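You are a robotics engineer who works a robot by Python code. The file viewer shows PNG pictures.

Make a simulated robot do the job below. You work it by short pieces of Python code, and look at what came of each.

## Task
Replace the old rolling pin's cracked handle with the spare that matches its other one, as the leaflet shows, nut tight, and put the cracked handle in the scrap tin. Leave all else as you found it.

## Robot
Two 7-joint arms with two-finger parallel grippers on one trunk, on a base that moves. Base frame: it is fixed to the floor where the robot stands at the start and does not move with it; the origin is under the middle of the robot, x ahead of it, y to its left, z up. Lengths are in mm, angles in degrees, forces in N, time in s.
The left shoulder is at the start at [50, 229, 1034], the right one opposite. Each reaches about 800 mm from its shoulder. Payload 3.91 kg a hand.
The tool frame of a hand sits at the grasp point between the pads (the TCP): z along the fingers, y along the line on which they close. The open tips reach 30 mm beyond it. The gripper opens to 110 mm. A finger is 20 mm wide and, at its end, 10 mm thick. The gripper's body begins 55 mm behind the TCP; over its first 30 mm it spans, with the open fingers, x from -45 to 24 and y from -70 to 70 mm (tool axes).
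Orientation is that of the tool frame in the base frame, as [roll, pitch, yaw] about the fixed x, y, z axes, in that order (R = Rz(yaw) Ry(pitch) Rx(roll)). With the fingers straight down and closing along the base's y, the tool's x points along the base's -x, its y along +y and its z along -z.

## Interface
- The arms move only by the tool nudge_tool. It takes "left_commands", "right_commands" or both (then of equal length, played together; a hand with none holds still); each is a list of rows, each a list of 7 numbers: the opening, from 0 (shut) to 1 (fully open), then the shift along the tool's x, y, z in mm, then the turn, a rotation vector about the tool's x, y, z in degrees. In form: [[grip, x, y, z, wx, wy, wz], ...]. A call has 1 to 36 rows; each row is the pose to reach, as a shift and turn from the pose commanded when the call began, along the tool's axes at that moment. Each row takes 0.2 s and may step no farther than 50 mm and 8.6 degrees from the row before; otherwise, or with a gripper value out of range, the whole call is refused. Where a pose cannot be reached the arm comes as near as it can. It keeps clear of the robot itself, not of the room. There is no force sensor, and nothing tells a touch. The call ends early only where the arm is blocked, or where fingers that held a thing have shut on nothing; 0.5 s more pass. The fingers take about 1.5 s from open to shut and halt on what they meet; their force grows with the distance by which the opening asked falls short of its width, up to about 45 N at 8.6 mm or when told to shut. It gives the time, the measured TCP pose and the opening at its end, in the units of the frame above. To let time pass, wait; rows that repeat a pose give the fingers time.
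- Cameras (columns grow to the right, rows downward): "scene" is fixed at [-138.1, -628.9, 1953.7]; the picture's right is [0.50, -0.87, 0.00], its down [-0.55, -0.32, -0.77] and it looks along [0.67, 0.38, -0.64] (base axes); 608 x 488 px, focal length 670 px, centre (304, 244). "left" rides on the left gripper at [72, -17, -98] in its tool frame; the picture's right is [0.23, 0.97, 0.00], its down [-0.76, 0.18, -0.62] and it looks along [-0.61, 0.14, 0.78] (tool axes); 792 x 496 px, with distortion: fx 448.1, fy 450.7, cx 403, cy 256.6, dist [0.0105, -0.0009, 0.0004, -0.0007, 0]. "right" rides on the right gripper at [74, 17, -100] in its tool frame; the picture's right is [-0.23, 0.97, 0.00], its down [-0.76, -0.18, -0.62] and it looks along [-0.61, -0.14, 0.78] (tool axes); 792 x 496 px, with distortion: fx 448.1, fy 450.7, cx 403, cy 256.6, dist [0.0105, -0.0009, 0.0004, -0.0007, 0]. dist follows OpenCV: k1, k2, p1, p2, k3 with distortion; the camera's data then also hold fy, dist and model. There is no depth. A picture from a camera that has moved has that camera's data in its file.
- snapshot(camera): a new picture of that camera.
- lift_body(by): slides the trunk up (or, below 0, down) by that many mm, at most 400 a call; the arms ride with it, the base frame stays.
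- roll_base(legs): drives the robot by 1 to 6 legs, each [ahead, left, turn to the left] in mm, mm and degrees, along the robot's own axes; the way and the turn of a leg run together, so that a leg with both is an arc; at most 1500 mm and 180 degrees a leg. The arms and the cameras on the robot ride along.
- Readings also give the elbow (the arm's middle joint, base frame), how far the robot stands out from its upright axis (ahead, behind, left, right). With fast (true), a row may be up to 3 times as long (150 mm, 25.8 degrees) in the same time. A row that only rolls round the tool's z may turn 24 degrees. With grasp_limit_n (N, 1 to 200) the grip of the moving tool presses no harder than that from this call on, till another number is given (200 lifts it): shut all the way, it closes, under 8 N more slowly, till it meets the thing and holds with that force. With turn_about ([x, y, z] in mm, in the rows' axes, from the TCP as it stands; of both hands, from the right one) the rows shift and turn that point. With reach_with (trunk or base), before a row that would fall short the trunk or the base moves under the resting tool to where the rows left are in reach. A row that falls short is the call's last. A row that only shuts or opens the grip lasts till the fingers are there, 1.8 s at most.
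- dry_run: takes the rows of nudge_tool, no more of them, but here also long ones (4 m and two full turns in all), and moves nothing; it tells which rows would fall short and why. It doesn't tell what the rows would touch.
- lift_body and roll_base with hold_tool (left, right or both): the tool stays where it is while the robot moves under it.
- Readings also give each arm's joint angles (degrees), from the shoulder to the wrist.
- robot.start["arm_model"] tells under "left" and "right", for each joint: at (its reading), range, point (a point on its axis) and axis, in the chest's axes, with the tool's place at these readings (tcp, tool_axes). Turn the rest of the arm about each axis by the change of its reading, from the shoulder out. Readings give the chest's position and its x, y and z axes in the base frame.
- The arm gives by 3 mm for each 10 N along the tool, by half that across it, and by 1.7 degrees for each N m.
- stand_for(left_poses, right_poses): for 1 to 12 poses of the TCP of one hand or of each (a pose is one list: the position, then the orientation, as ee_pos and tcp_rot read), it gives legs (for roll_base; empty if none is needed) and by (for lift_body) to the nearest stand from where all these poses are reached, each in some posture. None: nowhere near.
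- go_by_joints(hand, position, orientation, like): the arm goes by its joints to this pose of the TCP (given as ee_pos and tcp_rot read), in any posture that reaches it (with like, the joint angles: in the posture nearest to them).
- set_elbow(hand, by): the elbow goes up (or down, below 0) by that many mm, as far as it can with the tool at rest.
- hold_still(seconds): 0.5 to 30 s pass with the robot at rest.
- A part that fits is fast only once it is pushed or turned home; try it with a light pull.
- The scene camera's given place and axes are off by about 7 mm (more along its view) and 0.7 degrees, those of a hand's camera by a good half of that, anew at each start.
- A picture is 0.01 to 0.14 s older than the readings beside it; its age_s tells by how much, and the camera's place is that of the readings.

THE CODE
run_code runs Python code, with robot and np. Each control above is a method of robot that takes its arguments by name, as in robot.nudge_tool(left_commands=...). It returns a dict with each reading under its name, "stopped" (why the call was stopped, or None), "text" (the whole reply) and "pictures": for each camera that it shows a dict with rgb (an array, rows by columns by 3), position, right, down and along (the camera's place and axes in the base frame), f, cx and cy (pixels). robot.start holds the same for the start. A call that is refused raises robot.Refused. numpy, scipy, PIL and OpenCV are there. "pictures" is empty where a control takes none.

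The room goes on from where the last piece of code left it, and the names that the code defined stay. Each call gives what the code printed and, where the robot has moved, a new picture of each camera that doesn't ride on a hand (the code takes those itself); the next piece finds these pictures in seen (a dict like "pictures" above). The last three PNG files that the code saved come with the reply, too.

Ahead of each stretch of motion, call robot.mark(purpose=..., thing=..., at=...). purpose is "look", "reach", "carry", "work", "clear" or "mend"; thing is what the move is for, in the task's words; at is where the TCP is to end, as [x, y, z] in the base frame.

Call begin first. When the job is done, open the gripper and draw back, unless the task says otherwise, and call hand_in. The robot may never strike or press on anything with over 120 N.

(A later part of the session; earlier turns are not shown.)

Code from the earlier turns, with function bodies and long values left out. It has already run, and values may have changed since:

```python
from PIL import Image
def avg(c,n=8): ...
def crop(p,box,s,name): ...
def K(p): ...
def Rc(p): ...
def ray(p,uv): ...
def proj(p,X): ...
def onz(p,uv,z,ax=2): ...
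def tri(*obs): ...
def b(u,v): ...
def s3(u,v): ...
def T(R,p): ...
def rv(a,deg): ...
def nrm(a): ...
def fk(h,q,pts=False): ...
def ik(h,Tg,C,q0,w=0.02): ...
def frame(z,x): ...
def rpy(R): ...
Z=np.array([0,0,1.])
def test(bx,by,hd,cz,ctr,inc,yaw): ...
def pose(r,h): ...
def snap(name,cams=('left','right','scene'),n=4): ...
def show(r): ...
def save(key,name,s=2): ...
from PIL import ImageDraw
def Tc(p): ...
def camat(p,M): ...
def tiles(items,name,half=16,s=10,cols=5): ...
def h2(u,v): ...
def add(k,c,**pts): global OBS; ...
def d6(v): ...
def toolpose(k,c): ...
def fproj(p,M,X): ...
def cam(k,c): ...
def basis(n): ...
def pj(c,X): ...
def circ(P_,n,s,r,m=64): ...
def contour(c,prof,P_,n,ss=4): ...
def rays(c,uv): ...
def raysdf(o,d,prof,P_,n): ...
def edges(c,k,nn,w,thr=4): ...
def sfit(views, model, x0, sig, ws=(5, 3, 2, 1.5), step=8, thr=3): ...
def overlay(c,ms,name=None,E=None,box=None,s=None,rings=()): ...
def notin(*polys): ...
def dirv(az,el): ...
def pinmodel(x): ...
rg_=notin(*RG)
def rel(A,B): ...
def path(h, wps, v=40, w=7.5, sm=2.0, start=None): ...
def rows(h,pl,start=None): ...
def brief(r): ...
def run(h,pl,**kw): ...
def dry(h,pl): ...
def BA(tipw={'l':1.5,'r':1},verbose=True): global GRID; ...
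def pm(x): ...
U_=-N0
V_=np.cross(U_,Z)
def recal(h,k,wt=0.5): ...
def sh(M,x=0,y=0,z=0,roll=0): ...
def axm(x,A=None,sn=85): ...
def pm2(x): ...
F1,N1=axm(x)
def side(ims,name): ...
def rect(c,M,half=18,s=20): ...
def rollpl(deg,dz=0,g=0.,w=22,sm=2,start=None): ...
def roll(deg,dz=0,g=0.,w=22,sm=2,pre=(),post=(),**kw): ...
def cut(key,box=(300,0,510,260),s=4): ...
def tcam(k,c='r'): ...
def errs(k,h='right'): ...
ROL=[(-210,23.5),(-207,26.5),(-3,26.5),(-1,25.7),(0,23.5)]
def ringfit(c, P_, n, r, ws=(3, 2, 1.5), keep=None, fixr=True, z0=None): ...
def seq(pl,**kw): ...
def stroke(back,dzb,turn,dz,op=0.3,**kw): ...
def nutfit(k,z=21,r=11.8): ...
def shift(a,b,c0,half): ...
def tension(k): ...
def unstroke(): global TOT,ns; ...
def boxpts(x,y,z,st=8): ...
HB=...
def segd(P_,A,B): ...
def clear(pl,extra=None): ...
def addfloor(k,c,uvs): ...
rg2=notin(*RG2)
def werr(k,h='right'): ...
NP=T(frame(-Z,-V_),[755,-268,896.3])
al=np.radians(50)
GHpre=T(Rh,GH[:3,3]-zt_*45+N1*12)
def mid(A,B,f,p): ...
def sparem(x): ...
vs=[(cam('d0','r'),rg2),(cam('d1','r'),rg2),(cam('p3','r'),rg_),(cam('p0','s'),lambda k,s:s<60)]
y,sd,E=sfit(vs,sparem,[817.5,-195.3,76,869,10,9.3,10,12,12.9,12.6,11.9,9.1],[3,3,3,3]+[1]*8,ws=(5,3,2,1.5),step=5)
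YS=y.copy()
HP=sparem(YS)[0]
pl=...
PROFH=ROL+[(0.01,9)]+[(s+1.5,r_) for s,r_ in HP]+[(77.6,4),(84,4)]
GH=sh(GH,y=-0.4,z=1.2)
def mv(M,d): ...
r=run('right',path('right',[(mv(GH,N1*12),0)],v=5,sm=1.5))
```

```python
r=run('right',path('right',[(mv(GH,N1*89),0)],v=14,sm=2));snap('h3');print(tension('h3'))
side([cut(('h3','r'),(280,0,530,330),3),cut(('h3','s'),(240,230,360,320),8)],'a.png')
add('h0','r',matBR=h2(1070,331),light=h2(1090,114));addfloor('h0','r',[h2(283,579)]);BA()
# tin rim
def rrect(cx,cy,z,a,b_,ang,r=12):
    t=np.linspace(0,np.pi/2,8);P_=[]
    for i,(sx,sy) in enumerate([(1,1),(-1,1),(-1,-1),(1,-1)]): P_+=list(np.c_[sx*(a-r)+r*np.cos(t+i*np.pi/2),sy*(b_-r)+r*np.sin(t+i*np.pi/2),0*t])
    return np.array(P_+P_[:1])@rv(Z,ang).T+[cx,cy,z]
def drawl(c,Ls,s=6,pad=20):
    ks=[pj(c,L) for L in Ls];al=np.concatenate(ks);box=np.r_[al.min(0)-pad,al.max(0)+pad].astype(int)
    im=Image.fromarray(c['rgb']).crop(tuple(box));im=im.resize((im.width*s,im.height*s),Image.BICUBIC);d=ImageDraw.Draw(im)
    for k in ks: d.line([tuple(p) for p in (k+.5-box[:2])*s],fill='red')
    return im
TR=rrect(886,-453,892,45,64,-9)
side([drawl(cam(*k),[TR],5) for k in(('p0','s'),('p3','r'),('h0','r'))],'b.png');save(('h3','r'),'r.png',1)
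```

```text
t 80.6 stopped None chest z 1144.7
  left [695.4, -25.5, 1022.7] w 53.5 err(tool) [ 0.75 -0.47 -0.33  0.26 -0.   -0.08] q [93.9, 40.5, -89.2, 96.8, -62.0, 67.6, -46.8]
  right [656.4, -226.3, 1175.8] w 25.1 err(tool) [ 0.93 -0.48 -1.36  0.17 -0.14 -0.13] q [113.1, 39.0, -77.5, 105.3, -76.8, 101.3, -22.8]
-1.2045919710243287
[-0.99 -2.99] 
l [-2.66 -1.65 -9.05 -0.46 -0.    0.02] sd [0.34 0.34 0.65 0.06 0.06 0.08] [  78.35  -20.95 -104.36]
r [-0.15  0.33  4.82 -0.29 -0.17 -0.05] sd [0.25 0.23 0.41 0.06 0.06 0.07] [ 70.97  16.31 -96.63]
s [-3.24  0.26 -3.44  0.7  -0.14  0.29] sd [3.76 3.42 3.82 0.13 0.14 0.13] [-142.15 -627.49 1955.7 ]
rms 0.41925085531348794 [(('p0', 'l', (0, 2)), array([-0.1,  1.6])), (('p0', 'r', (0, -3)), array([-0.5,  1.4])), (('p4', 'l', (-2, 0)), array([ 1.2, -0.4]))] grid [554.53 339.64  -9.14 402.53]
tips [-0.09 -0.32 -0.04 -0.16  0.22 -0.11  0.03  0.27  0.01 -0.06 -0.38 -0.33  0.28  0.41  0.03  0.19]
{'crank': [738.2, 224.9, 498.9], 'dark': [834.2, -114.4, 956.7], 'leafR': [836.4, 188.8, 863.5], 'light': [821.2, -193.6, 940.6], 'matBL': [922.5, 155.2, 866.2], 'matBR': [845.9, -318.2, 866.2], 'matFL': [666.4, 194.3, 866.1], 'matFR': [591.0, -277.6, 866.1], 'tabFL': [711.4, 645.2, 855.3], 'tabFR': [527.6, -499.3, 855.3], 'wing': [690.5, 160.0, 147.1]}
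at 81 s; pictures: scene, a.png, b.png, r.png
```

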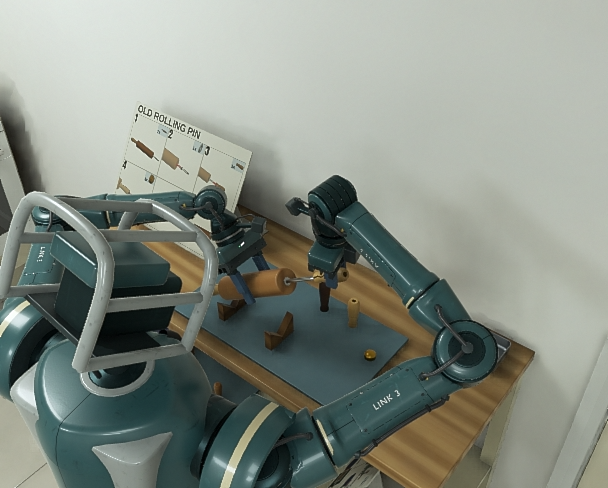

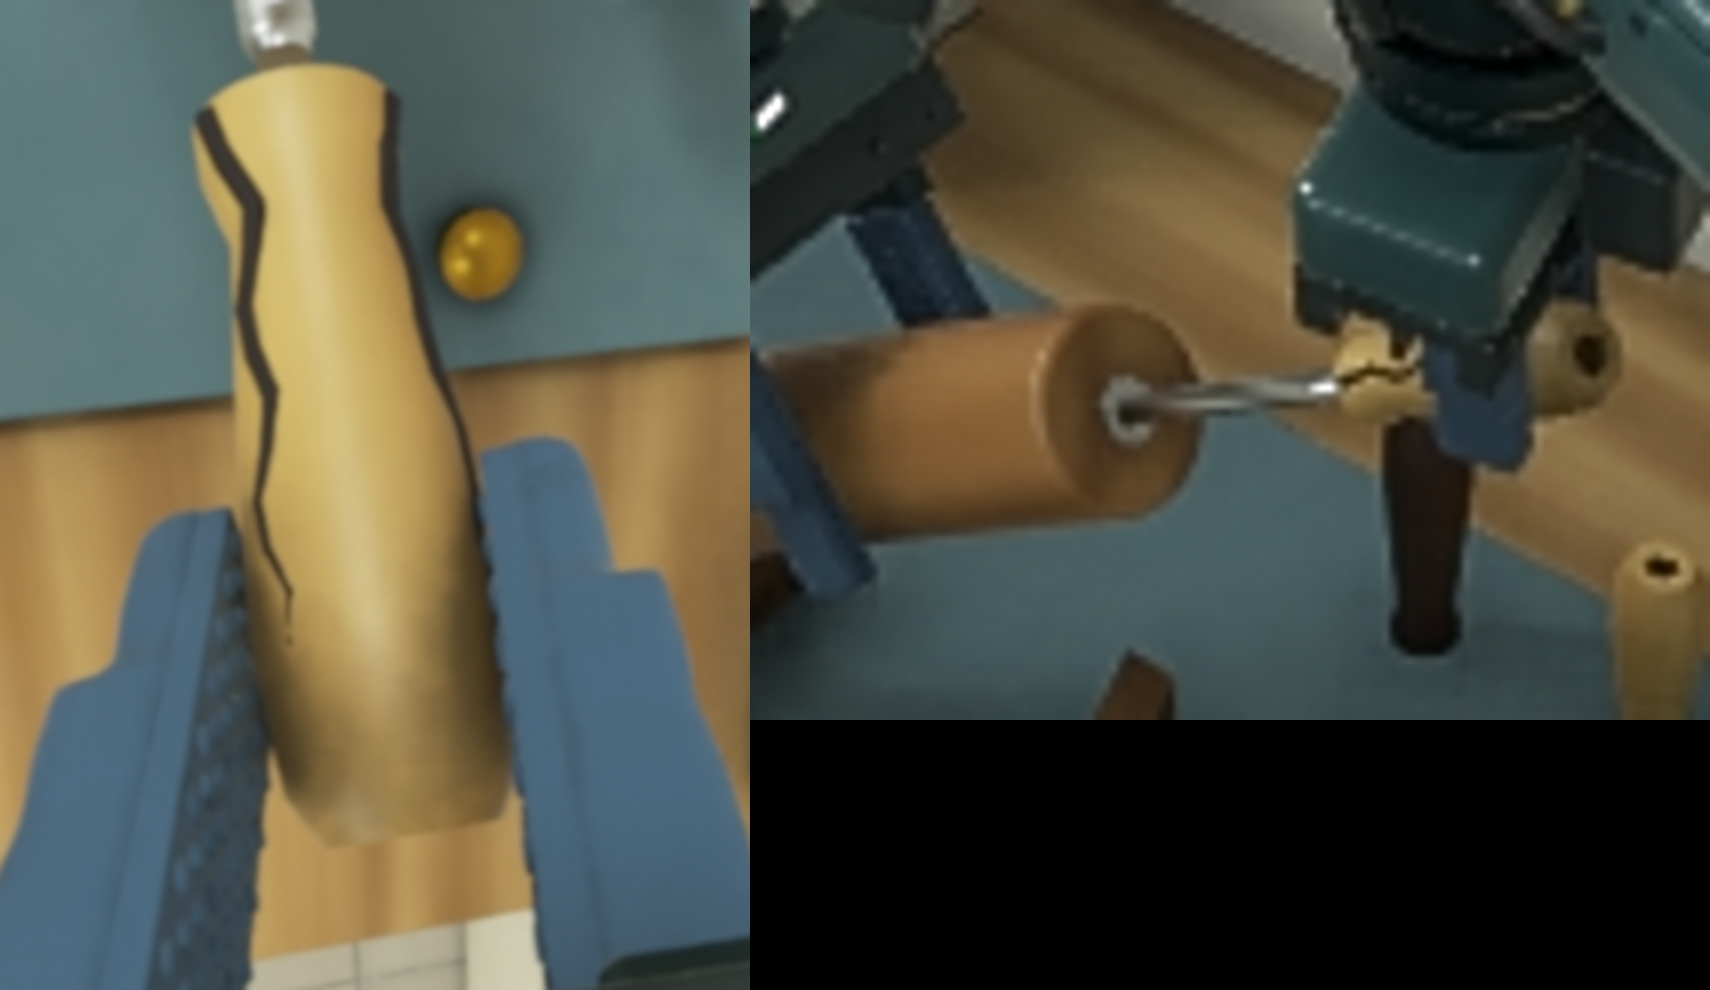

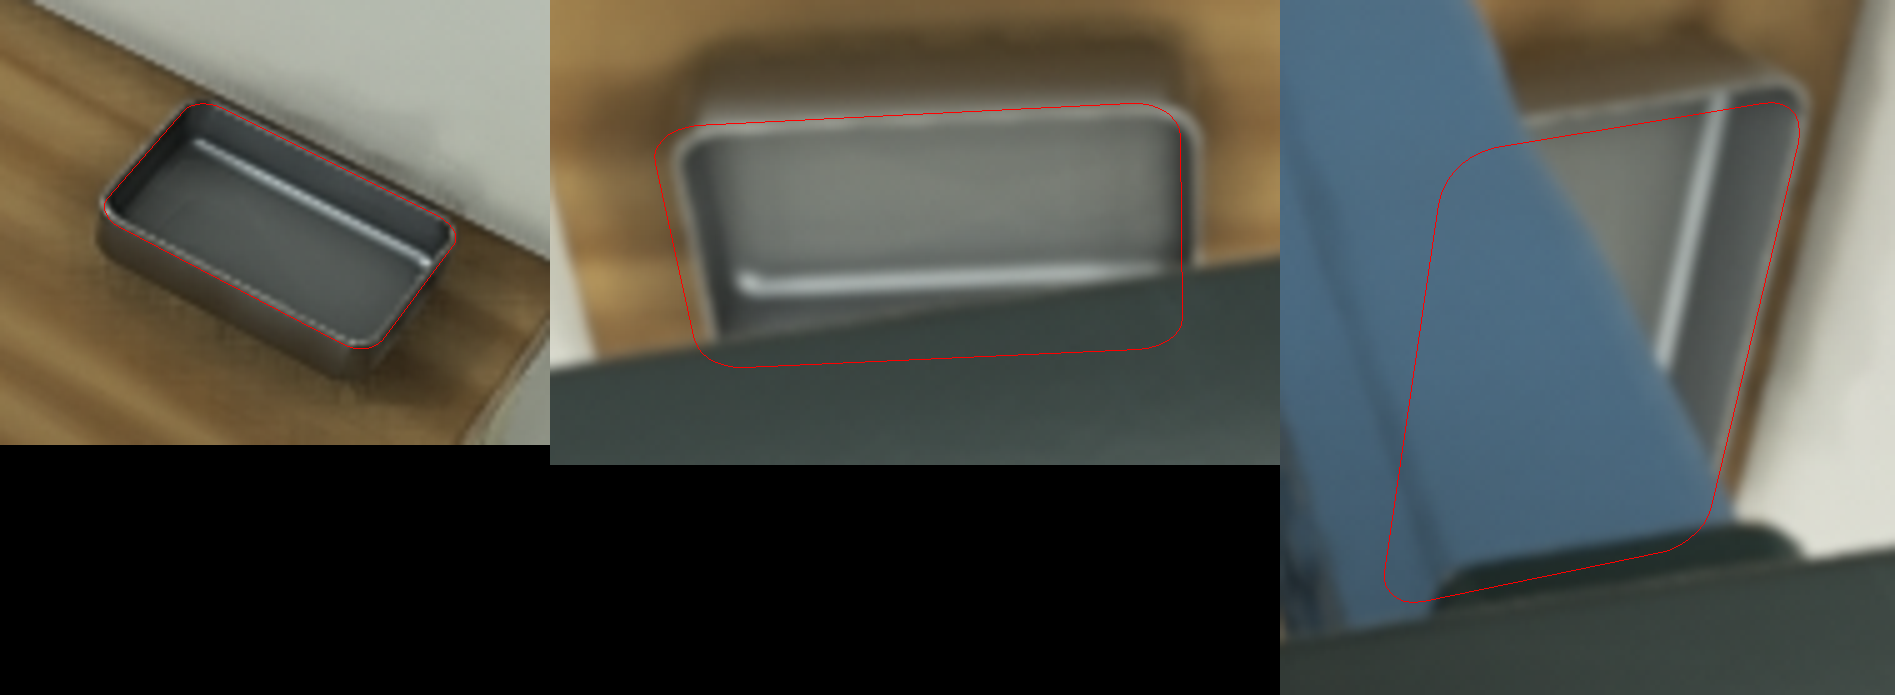

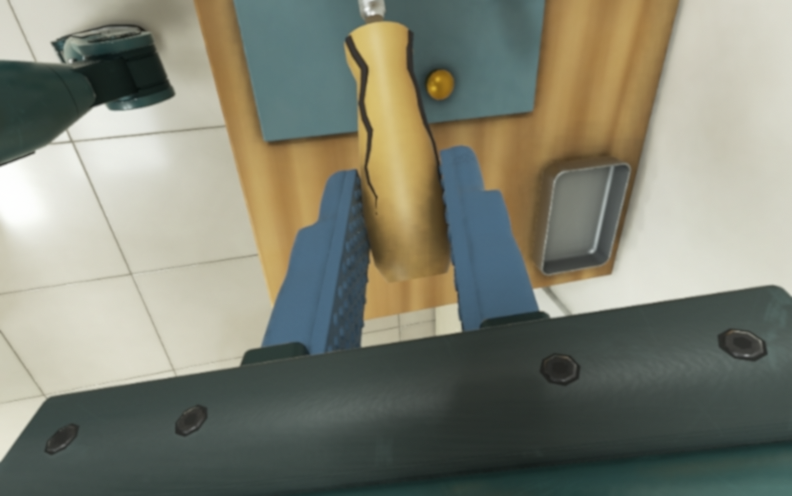

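```python
TC=np.array([889.8,-448.8,888.5]);TR=rrect(*TC,45,64,-9)
side([drawl(cam(*k),[TR,rrect(TC[0],TC[1],863,43,62,-9)],4) for k in(('p0','s'),('p3','r'),('h3','r'))],'b.png')
# handle in the tool frame
a_t=GH[:3,:3].T@(-N1);g_t=np.array([0,0,20.]);print(a_t)
def hm(x):
    n=nrm(rv([0,1,0],x[3])@rv([1,0,0],x[4])@-a_t);return HP,g_t+x[:3]-n*51.5,n
x,sd,E=sfit([(tcam('h3'),lambda k,s:(s<40)|(s>68))],hm,[0,0,0,0,0],[1,1,1,1,1],ws=(5,3,2));print(x,sd);overlay(tcam('h3'),[hm(x)],'a.png',E[0],s=3)
hd=dirv(48,0);Rt=frame(hd*np.cos(al)-Z*np.sin(al),hd)
gp=np.array([TC[0],TC[1],864+13.3+2.5])-hd*12
GT=T(Rt,gp-Rt@g_t)
HX=np.concatenate([circ(*hm(x)[1:],s,r_,12) for s,r_ in HP])
Fg=np.r_[boxpts((-10,10),(18,29),(5,30),3),boxpts((-10,10),(-29,-18),(5,30),3),boxpts((-10,10),(18,35),(-55,5),3),boxpts((-10,10),(-35,-18),(-55,5),3)]
for nm,B in(('handle',HX),('fingers',Fg),('body',HB)):
    W=(B@Rt.T+GT[:3,3]-TC)@rv(Z,-9);lo=W[W[:,2]<3];print(nm,W.min(0),W.max(0),'below rim',(lo.min(0),lo.max(0)) if len(lo) else None)
print('back edge',(onz(cam('h3','r'),(650,130),862)-TC)@V_)
pl=path('right',[(mv(GH,N1*115),0,16),(mid(GH,GT,.55,[770,-390,1110]),0),(mv(GT,Z*60),0)],v=40,sm=2.5);clear(pl,HX);dry('right',pl+[(GT,0)]);print(GT[:3,3])
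```

```text
[ 0.77 -0.    0.64]
n [209] med px 0.28594195283551593
[-1.41 -0.7   4.25  0.69 -0.69] [0.1  0.05 0.15 0.23 0.13]
handle [-27.18 -33.63 -25.91] [30.19 39.94  0.1 ] below rim (array([-27.18, -33.63, -25.91]), array([30.19, 39.94,  0.1 ]))
fingers [-66.32 -75.98 -22.79] [25.46 17.55 55.18] below rim (array([-47.41, -46.87, -22.79]), array([25.46, 17.55,  2.95]))
body [-156.09 -204.51   19.83] [ 40.     8.93 217.5 ] below rim None
back edge 80.52293564622177
min clear body-pin, fingers-pin, left hand, light, dark, mat [105.11   9.86 119.66 177.53 227.6   56.09] [ 0  0  0  9  5 14]
16 every row is in reach
[ 873.17 -467.27  895.12]
at 81 s; pictures: scene, b.png, a.png
```

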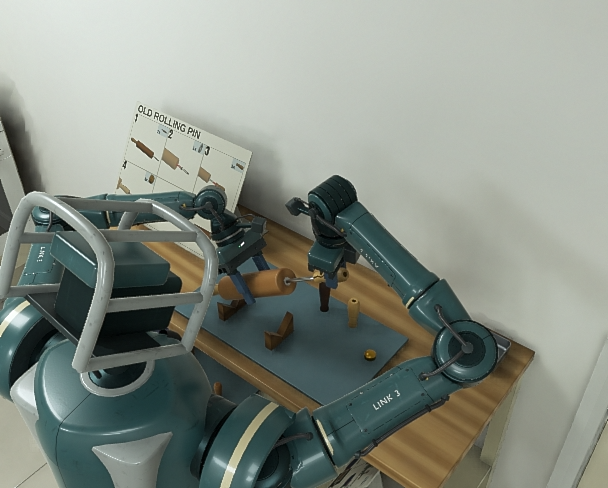

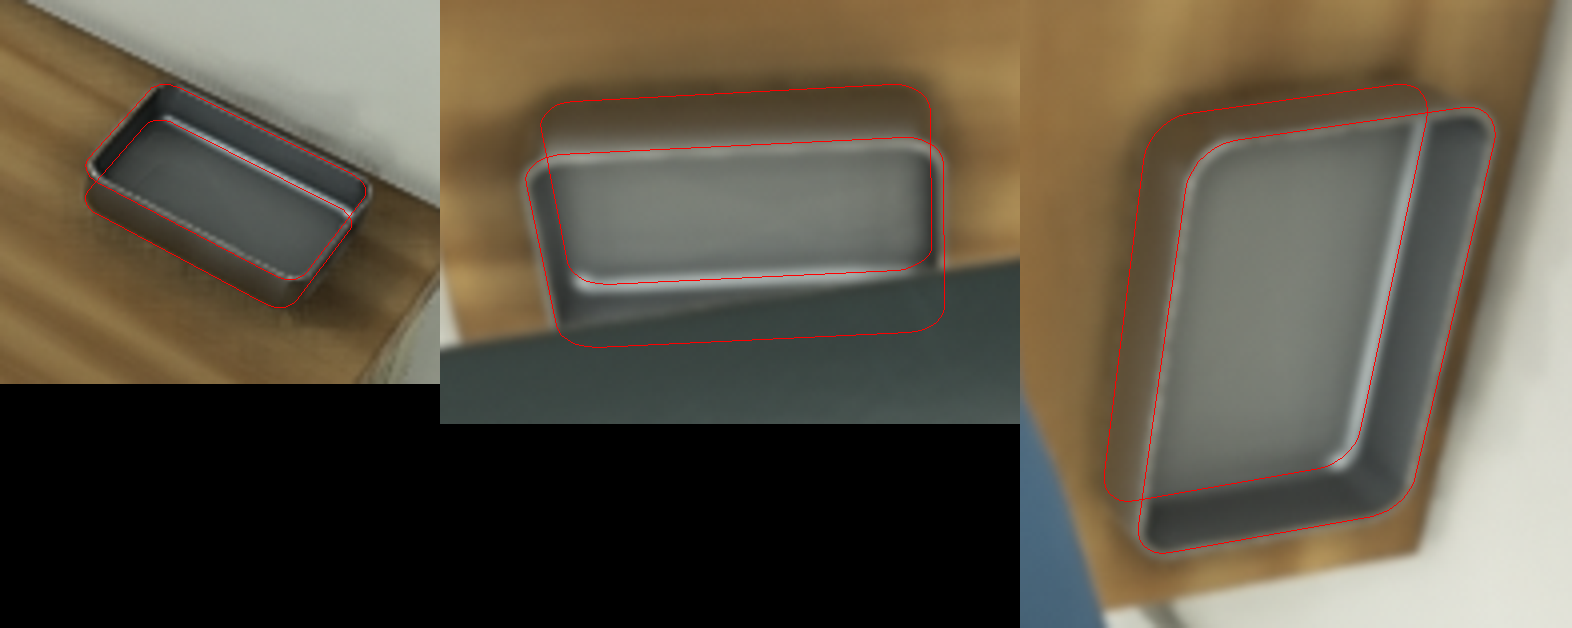

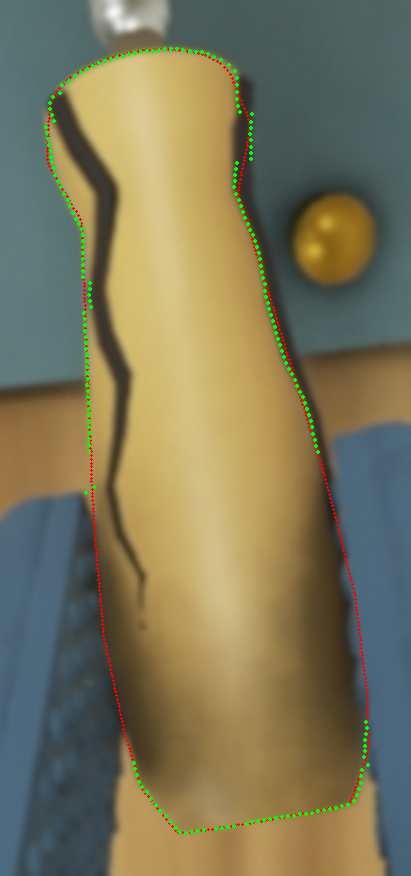

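```python
HP=[(s*.975,r_*.975) for s,r_ in HP]
x,sd,E=sfit([(tcam('h3'),lambda k,s:(s<40)|(s>66))],hm,[0,0,0,0,0],[1,1,1,1,1],ws=(5,3,2));print(x,sd)
HX=np.concatenate([circ(*hm(x)[1:],s,r_,12) for s,r_ in HP])
hd=dirv(53,0);Rt=frame(hd*np.cos(al)-Z*np.sin(al),hd)
gp=np.array([TC[0],TC[1],864+13+2.0])-hd*12+V_*7+U_*2;GT=T(Rt,gp-Rt@g_t)
for nm,B in(('handle',HX),('fingers',Fg),('body',HB)):
    W=(B@Rt.T+GT[:3,3]-TC)@rv(Z,-9);lo=W[W[:,2]<3];print(nm,W.min(0),W.max(0),'below rim',(lo.min(0),lo.max(0)) if len(lo) else None)
pl=path('right',[(mv(GH,N1*115),0,16),(mid(GH,GT,.55,[770,-390,1110]),0),(mv(GT,Z*48),0)],v=40,sm=2.5)
t=robot.dry_run(right_commands=rows('right',pl+[(GT,0)]))['text'];print(t);assert 'every row' in t
robot.mark(purpose='carry',thing='cracked handle',at=GT[:3,3].round().tolist())
r=run('right',pl);snap('t0');drawl(cam('t0','r'),[TR,rrect(TC[0],TC[1],864,43,62,-9),HX[::12]@Rt.T+GT[:3,3],HX[6::12]@Rt.T+GT[:3,3]],2).save('a.png')
```

```text
n [212] med px 0.3021643656566103
[-0.59 -0.27  0.4   0.67 -0.65] [0.1  0.04 0.15 0.22 0.12]
handle [-17.42 -32.63 -22.88] [33.79 41.09  2.48] below rim (array([-17.42, -32.63, -22.88]), array([33.79, 41.09,  2.48]))
fingers [-55.77 -74.36 -23.59] [33.59 17.46 54.38] below rim (array([-40.38, -45.41, -23.59]), array([33.59, 17.46,  2.46]))
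body [-135.23 -208.32   19.03] [ 49.17  10.36 216.7 ] below rim None
every row is in reach
t 84.1 stopped None chest z 1144.7
  left [695.4, -25.6, 1022.7] w 53.5 err(tool) [ 0.84 -0.49 -0.27  0.26 -0.   -0.08] q [93.9, 40.5, -89.2, 96.8, -62.0, 67.6, -46.8]
  right [880.2, -469.5, 942.8] w 25.1 err(tool) [-1.61 -0.45 -1.98  0.   -0.2  -0.  ] q [77.7, 44.4, -73.5, 41.7, -66.2, 68.4, -64.4]
at 84 s; pictures: scene, a.png
```

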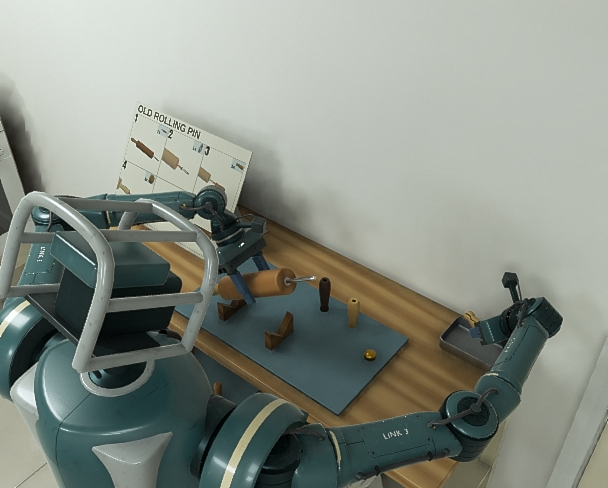

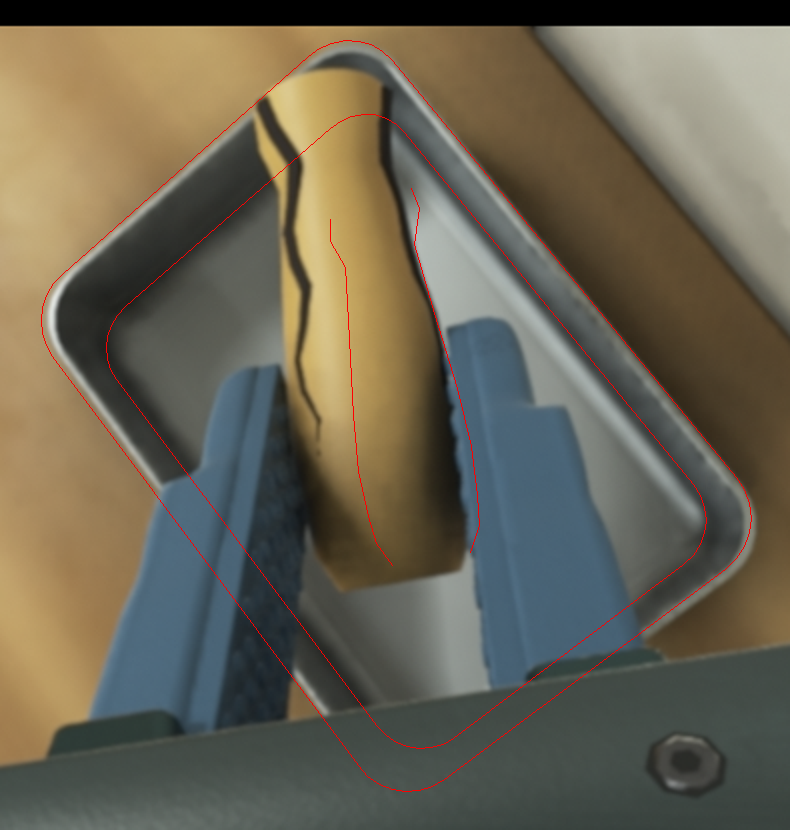

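```python
GT=mv(GT,-Z*1.5-U_*2)
r=run('right',path('right',[(mv(GT,Z*10),0,20),(GT,0,7)],sm=2));snap('t1');print(werr('t0'),werr('t1'))
robot.mark(purpose='clear',thing='cracked handle',at=mv(GT,Z*70)[:3,3].round().tolist())
r=run('right',[(GT,0.3)]);snap('t2');print(werr('t2'))
side([cut((k,'r'),(150,0,660,400),1.7) for k in('t1','t2')],'a.png')
```

```text
t 85.6 stopped None chest z 1144.7
  left [695.3, -25.5, 1022.7] w 53.5 err(tool) [ 0.77 -0.37 -0.32  0.26 -0.   -0.08] q [93.9, 40.5, -89.2, 96.8, -62.0, 67.6, -46.8]
  right [881.5, -469.4, 893.8] w 25.1 err(tool) [ 0.72 -0.41 -0.67  0.   -0.2  -0.  ] q [73.0, 41.5, -72.5, 36.3, -65.0, 65.7, -70.0]
[-1.87 -1.73  0.48 -2.83 -0.96  0.3  -1.64 -1.48  0.78] [-0.26  0.35  0.98 -0.13 -1.44 -0.31 -0.6  -0.89  1.15]
t 86.2 stopped None chest z 1144.7
  left [695.3, -25.5, 1022.7] w 53.5 err(tool) [ 0.77 -0.37 -0.32  0.26 -0.   -0.08] q [93.9, 40.5, -89.2, 96.8, -62.0, 67.6, -46.8]
  right [881.6, -469.4, 893.8] w 33.4 err(tool) [ 0.77 -0.33 -0.63 -0.   -0.2  -0.  ] q [73.0, 41.5, -72.5, 36.3, -65.0, 65.7, -70.0]
[-0.16  0.35  0.98 -0.03 -1.34 -0.31 -0.6  -0.89  1.15]
at 86 s; pictures: scene, a.png
```

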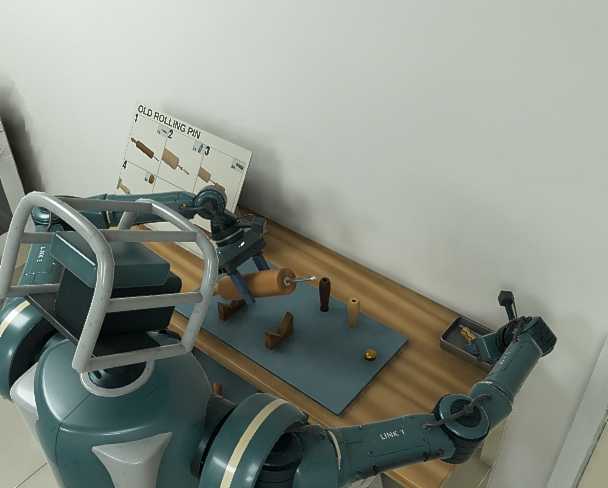

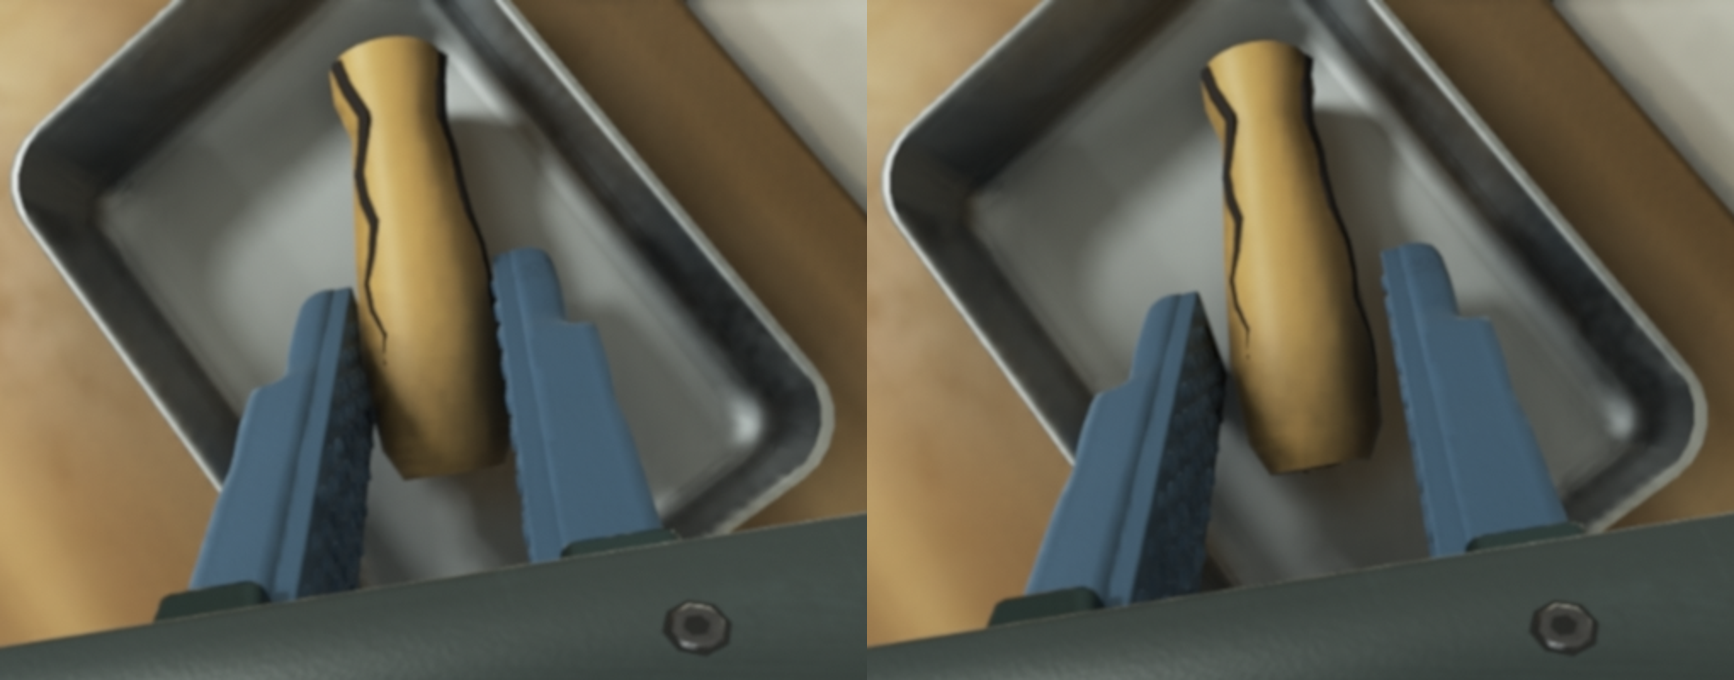

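```python
SP=np.array([821.1,-193.8,866.3])
GS=T(frame(-Z,U_),SP+Z*61)
pl=path('right',[(mv(GT,Z*45-hd*15),0.3,18),(mid(GT,GS,.55,[835,-340,1015]),0.4),(sh(GS,z=-66),0.45)],v=40,sm=2.5);clear(pl);clear([(GS,.45)])
t=robot.dry_run(right_commands=rows('right',pl+[(GS,0.45)]))['text'];print(t);assert 'every row' in t
robot.mark(purpose='reach',thing='matching spare handle',at=GS[:3,3].round().tolist())
r=run('right',pl);snap('s0');print(werr('s0'))
def spm(x): return [(s*x[3],r_*x[3]) for s,r_ in HP],x[:3],Z
x,sd,E=sfit([(cam('s0','r'),None),(cam('d0','r'),rg2),(cam('d1','r'),rg2),(cam('h0','r'),None)],spm,[*SP,1],[2,2,2,.03],ws=(5,3,2));print(x,sd)
x,sd,E=sfit([(cam('s0','r'),None)],spm,x,[2,2,.01,.0001],ws=(5,3,2));print(x,sd)
overlay(cam('s0','r'),[spm(x)],'a.png',E[0],s=5);save(('s0','r'),'r.png',1)
```

```text
min clear body-pin, fingers-pin, left hand, light, dark, mat [ 62.69 110.88  83.07  27.23  62.4    0.57] [12 12 12 11 12  0]
min clear body-pin, fingers-pin, left hand, light, dark, mat [ 70.24 141.69  82.68  11.75  46.73  30.8 ] [0 0 0 0 0 0]
every row is in reach
t 89.5 stopped None chest z 1140.1
  left [695.4, -25.7, 1022.7] w 53.5 err(tool) [ 0.92 -0.5  -0.21  0.26 -0.   -0.08] q [94.2, 40.5, -89.0, 96.8, -61.8, 67.9, -46.6]
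  right [821.0, -194.1, 994.4] w 48.7 err(tool) [-0.31 -0.05 -1.1  -0.2  -0.1  -0.1 ] q [95.9, 14.0, -92.6, 56.0, -84.8, 92.2, -39.2]
[-0.1  -0.3   1.1  -0.84 -1.08  1.05  0.04 -0.28  0.65]
n [138, 146, 71, 77] med px 0.2329797712856784
[ 820.8  -194.06  866.52    1.03] [0.03 0.02 0.06 0.  ]
n [138] med px 0.2894611417255743
[ 820.81 -194.14  866.52    1.03] [0.03 0.04 0.01 0.  ]
at 90 s; pictures: scene, a.png, r.png
```

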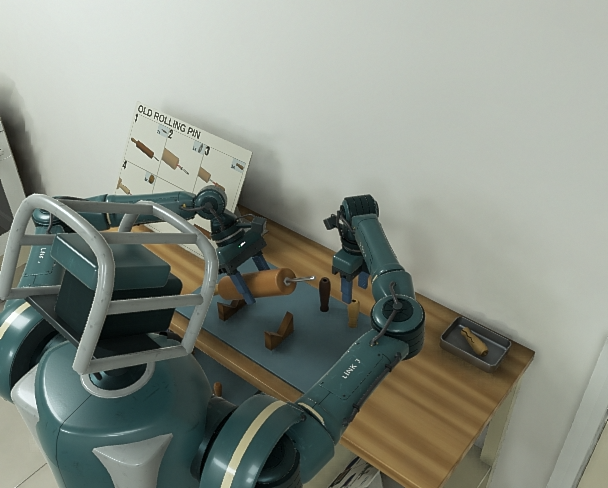

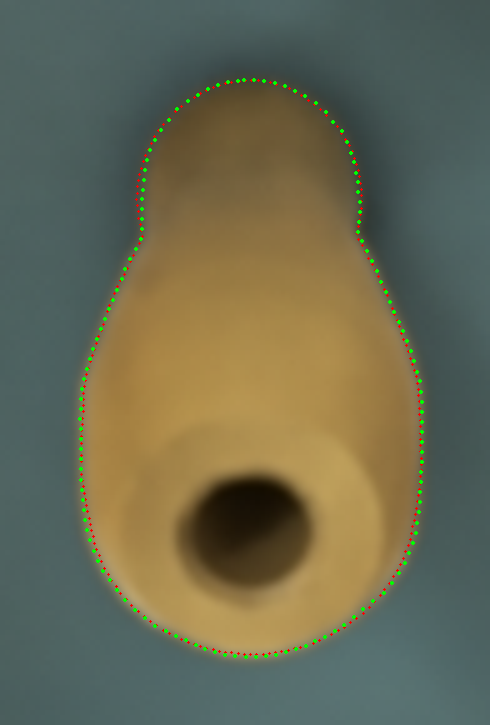

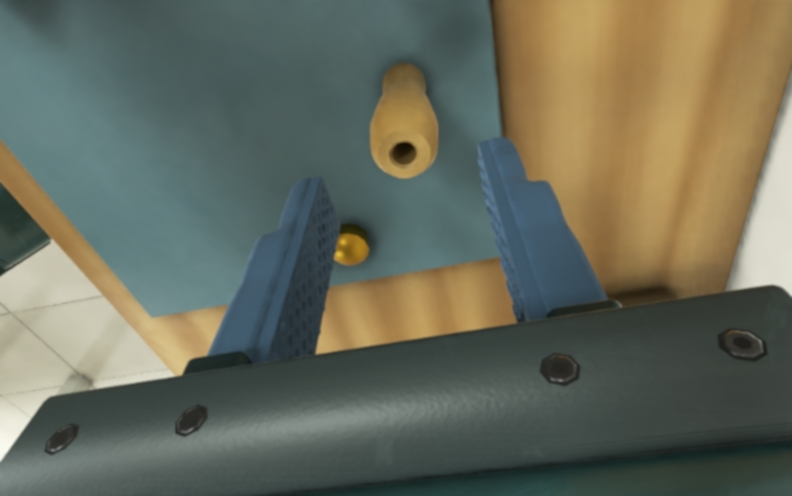

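```python
HP=[(s*x[3],r_*x[3]) for s,r_ in HP];SP=x[:3].copy()
GS=T(frame(-Z,U_),SP+Z*59.5+[0.3,0.3,0])
r=run('right',path('right',[(GS,0.34)],v=20,sm=2.5));snap('s1');print(werr('s1'))
def htm(x): return HP,x[:3],nrm([np.tan(np.radians(x[3])),np.tan(np.radians(x[4])),-1])
zb=toolpose('s1','r')[2,3]-SP[2]
x1,sd,E1=sfit([(tcam('s1'),None)],htm,[0,0,zb,0,0],[2,2,.5,.1,.1],ws=(5,3,2));print(x1,sd)
assert np.abs(x1[:2]).max()<2
r=run('right',[(GS,0.)]);snap('s2')
x2,sd,E2=sfit([(tcam('s2'),lambda k,s:(s<32)|(s>62))],htm,x1,[2,2,.01,1,1],ws=(5,3,2));print(x2,sd)
side([overlay(tcam('s1'),[htm(x1)],None,E1[0],s=4),overlay(tcam('s2'),[htm(x2)],None,E2[0],s=4)],'a.png')
```

```text
t 91.2 stopped None chest z 1140.1
  left [695.4, -25.6, 1022.7] w 53.5 err(tool) [ 0.84 -0.49 -0.27  0.26 -0.   -0.08] q [94.2, 40.5, -89.0, 96.8, -61.8, 67.9, -46.6]
  right [820.6, -193.8, 926.7] w 38.8 err(tool) [-0.04 -0.51 -0.68 -0.2  -0.1  -0.1 ] q [89.7, 14.0, -94.7, 56.2, -87.7, 85.9, -39.1]
[-0.51  0.04  0.68 -0.77 -1.24  0.94  0.33  0.08 -0.14]
n [218] med px 0.2679428691984785
[ 0.16 -0.83 61.45 -0.47 -0.08] [0.06 0.05 0.12 0.08 0.05]
t 91.9 stopped None chest z 1140.1
  left [695.4, -25.6, 1022.7] w 53.5 err(tool) [ 0.84 -0.49 -0.27  0.26 -0.   -0.08] q [94.2, 40.5, -89.0, 96.8, -61.8, 67.9, -46.6]
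  right [821.0, -193.8, 926.3] w 24.8 err(tool) [ 0.03 -0.12 -0.28 -0.2  -0.1  -0.  ] q [89.7, 13.9, -94.7, 56.0, -87.7, 85.9, -39.1]
n [156] med px 0.2800355074468564
[ 0.03 -1.09 61.45 -0.72  0.62] [0.05 0.05 0.01 0.06 0.05]
at 92 s; pictures: scene, a.png
```

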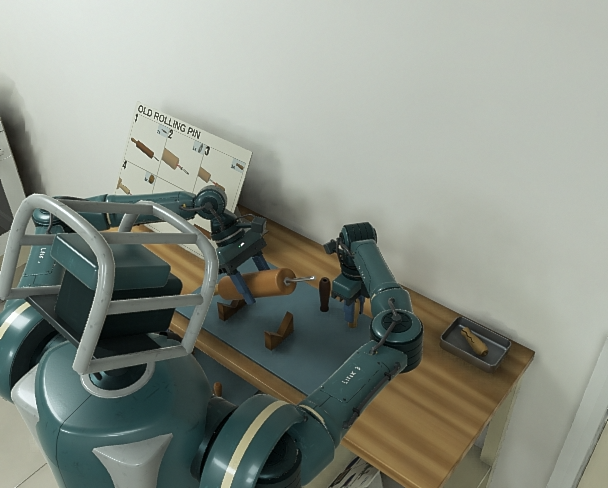

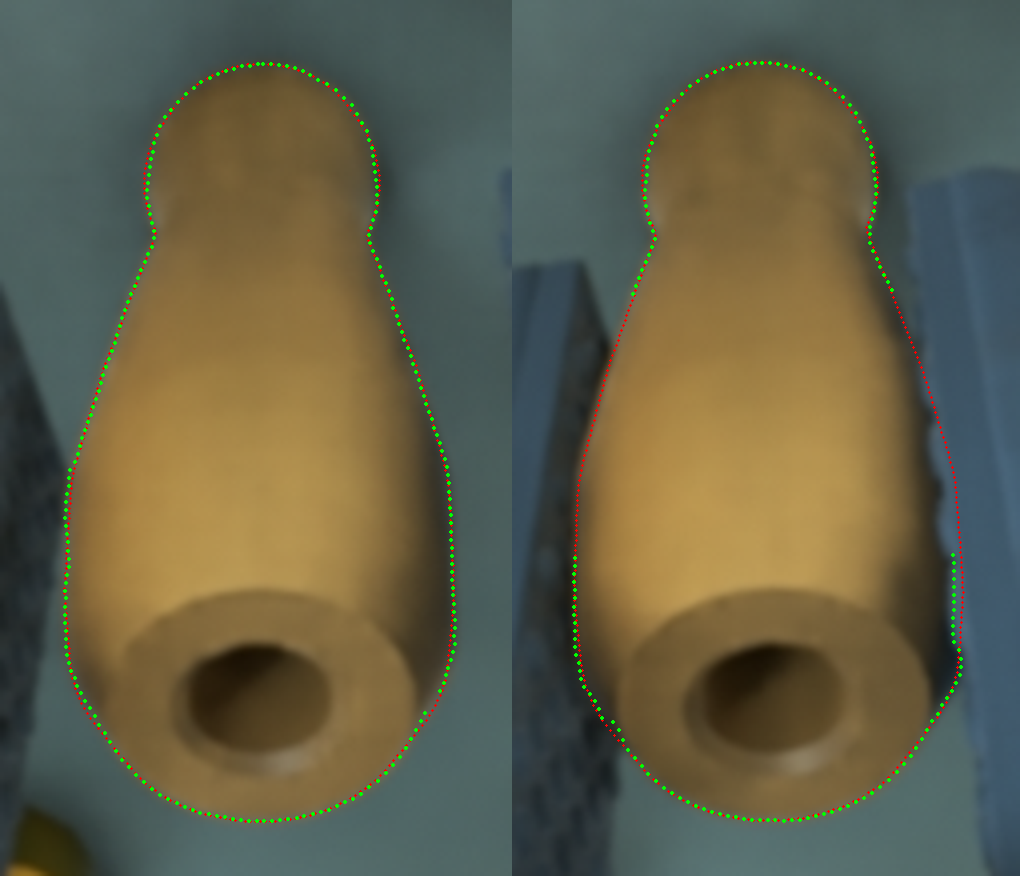

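```python
HX=np.concatenate([circ(*htm(x2)[1:],s,r_,12) for s,r_ in HP])
GI=T(frame(-N1,Z),F1+N1*208)
pl=path('right',[(sh(GS,z=-40),0,20),(mid(GS,GI,.35,[765,-270,1100]),0),(GI,0)],v=35,sm=2.5);clear(pl,HX)
t=robot.dry_run(right_commands=rows('right',pl))['text'];print(t);assert 'every row' in t
robot.mark(purpose='carry',thing='matching spare handle',at=(F1+N1*62).round().tolist())
r=run('right',pl);snap('i0');print(errs('i0'),errs('i0','left'))
x3,sd,E3=sfit([(tcam('i0'),lambda k,s:(s<32)|(s>62))],htm,x2,[2,2,.01,1,1],ws=(5,3,2));print(x3,sd)
PROFR=ROL+[(0.01,8),(1.5,8),(1.51,3.7),(84,3.7),(87,2.3)]
overlay(cam('i0','r'),[(PROFR,F1,N1),(PROFR[-3:],F1,N1)],'a.png',rings=[(F1,N1,1.5,8)]);save(('i0','r'),'r.png',1)
M=toolpose('i0','r');hh=htm(x3);overlay(cam('i0','s'),[(PROFR,F1,N1),(HP,(M@np.r_[hh[1],1])[:3],M[:3,:3]@hh[2])],'b.png')
```

```text
min clear body-pin, fingers-pin, left hand, light, dark, mat [52.11 52.31 82.65 -9.79 49.72  2.19] [ 5 11  0  3  0  0]
every row is in reach
t 95.2 stopped None chest z 1144.6
  left [695.4, -25.5, 1022.7] w 53.5 err(tool) [ 0.75 -0.47 -0.33  0.26 -0.   -0.08] q [93.8, 40.5, -89.2, 96.9, -62.1, 67.5, -46.8]
  right [654.5, -278.5, 1192.7] w 24.7 err(tool) [ 0.15  0.14  0.83 -0.02 -0.08  0.36] q [91.7, 65.7, -62.2, 106.0, -48.1, 72.2, -34.8]
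[ 0.14 -0.15  0.83 -1.17  1.17 -0.53  0.39 -0.16 -0.23] [ 0.47 -0.33 -0.75 -0.94 -0.07 -0.83 -0.58  0.72 -0.62]
n [156] med px 0.2118108817242943
[ 0.18 -0.95 61.45 -0.76  0.55] [0.05 0.05 0.01 0.05 0.05]
at 95 s; pictures: scene, a.png, r.png, b.png
```

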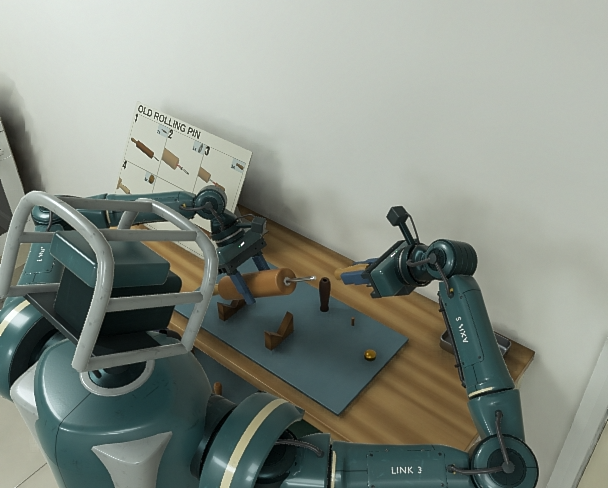

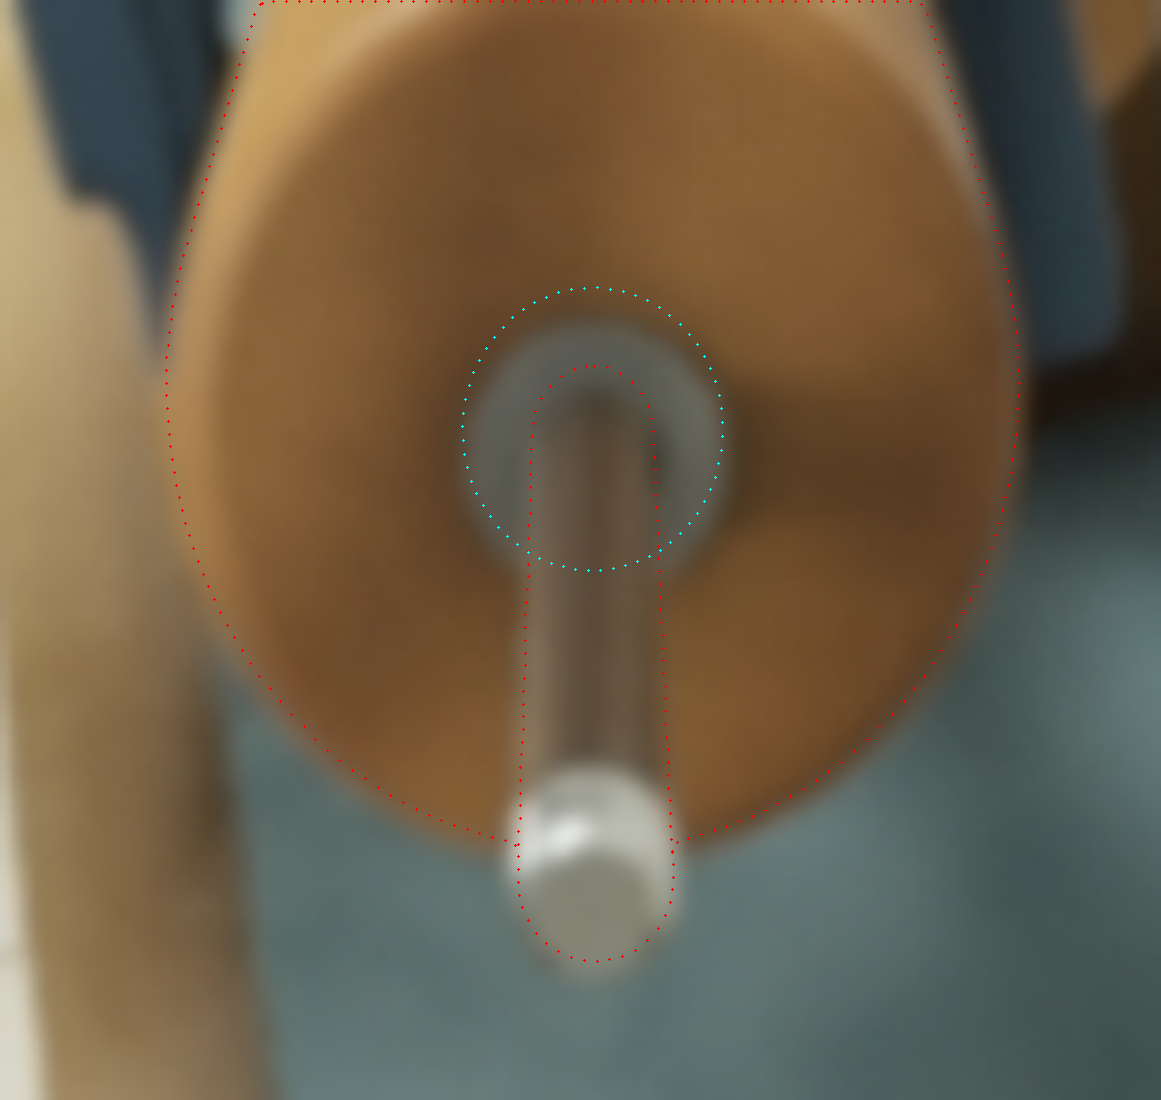

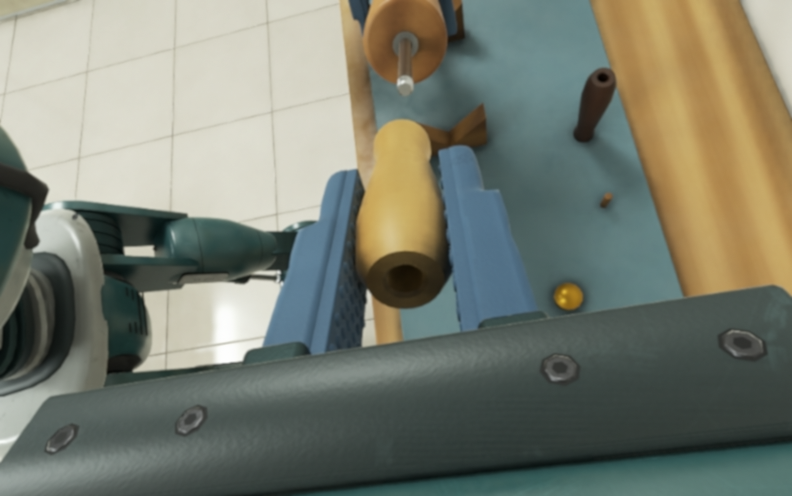

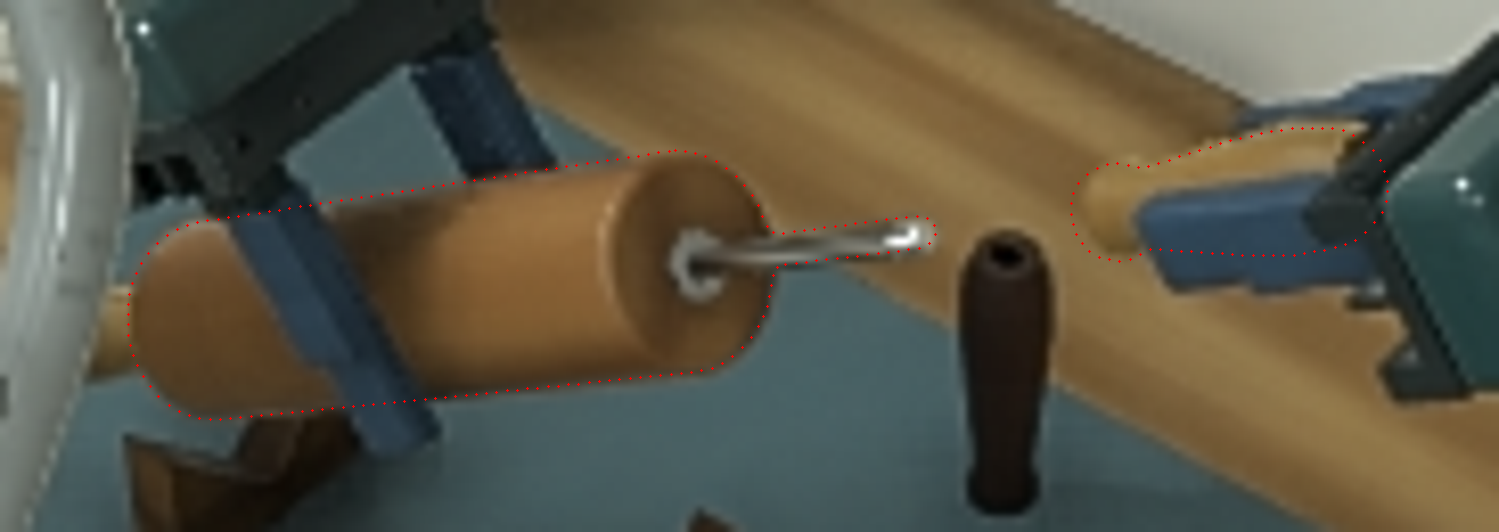

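```python
GI1=sh(GI,z=30,roll=-90)
r=run('right',path('right',[(GI1,0)],w=8.3,sm=1.1));snap('i1');print(errs('i1'),errs('i1','left'))
x4,sd,E4=sfit([(tcam('i1'),lambda k,s:(s<32)|(s>62))],htm,x3,[2,2,.01,1,1],ws=(5,3,2));print(x4,sd)
side([cut((k,'r'),(360,0,450,140),9) for k in('i0','i1')],'a.png')
M=toolpose('i1','r');hh=htm(x4);overlay(cam('i1','s'),[(PROFR,F1,N1),(HP,(M@np.r_[hh[1],1])[:3],M[:3,:3]@hh[2])],'b.png')
side([cut(('i0','r'),(560,50,660,240),5),cut(('i1','r'),(200,0,600,400),2)],'c.png')
```

```text
t 98.0 stopped None chest z 1144.1
  left [695.5, -25.6, 1022.9] w 53.5 err(tool) [ 0.94 -0.59 -0.44  0.26 -0.   -0.08] q [93.9, 40.5, -89.2, 96.8, -62.0, 67.5, -46.8]
  right [658.2, -254.4, 1176.3] w 24.7 err(tool) [-0.08  0.51  0.21  0.08  0.05 -0.04] q [82.3, 61.0, -53.2, 108.0, -55.1, 71.8, -120.7]
[ 0.08 -0.51  0.21  0.92  0.34  0.98  1.09 -0.41  0.12] [ 0.59 -0.44 -0.94 -0.79 -0.17 -1.02  0.07  0.26 -0.65]
n [155] med px 0.3024747521452069
[ 0.17 -0.92 61.45 -0.73  0.53] [0.06 0.05 0.01 0.06 0.05]
at 98 s; pictures: scene, a.png, b.png, c.png
```

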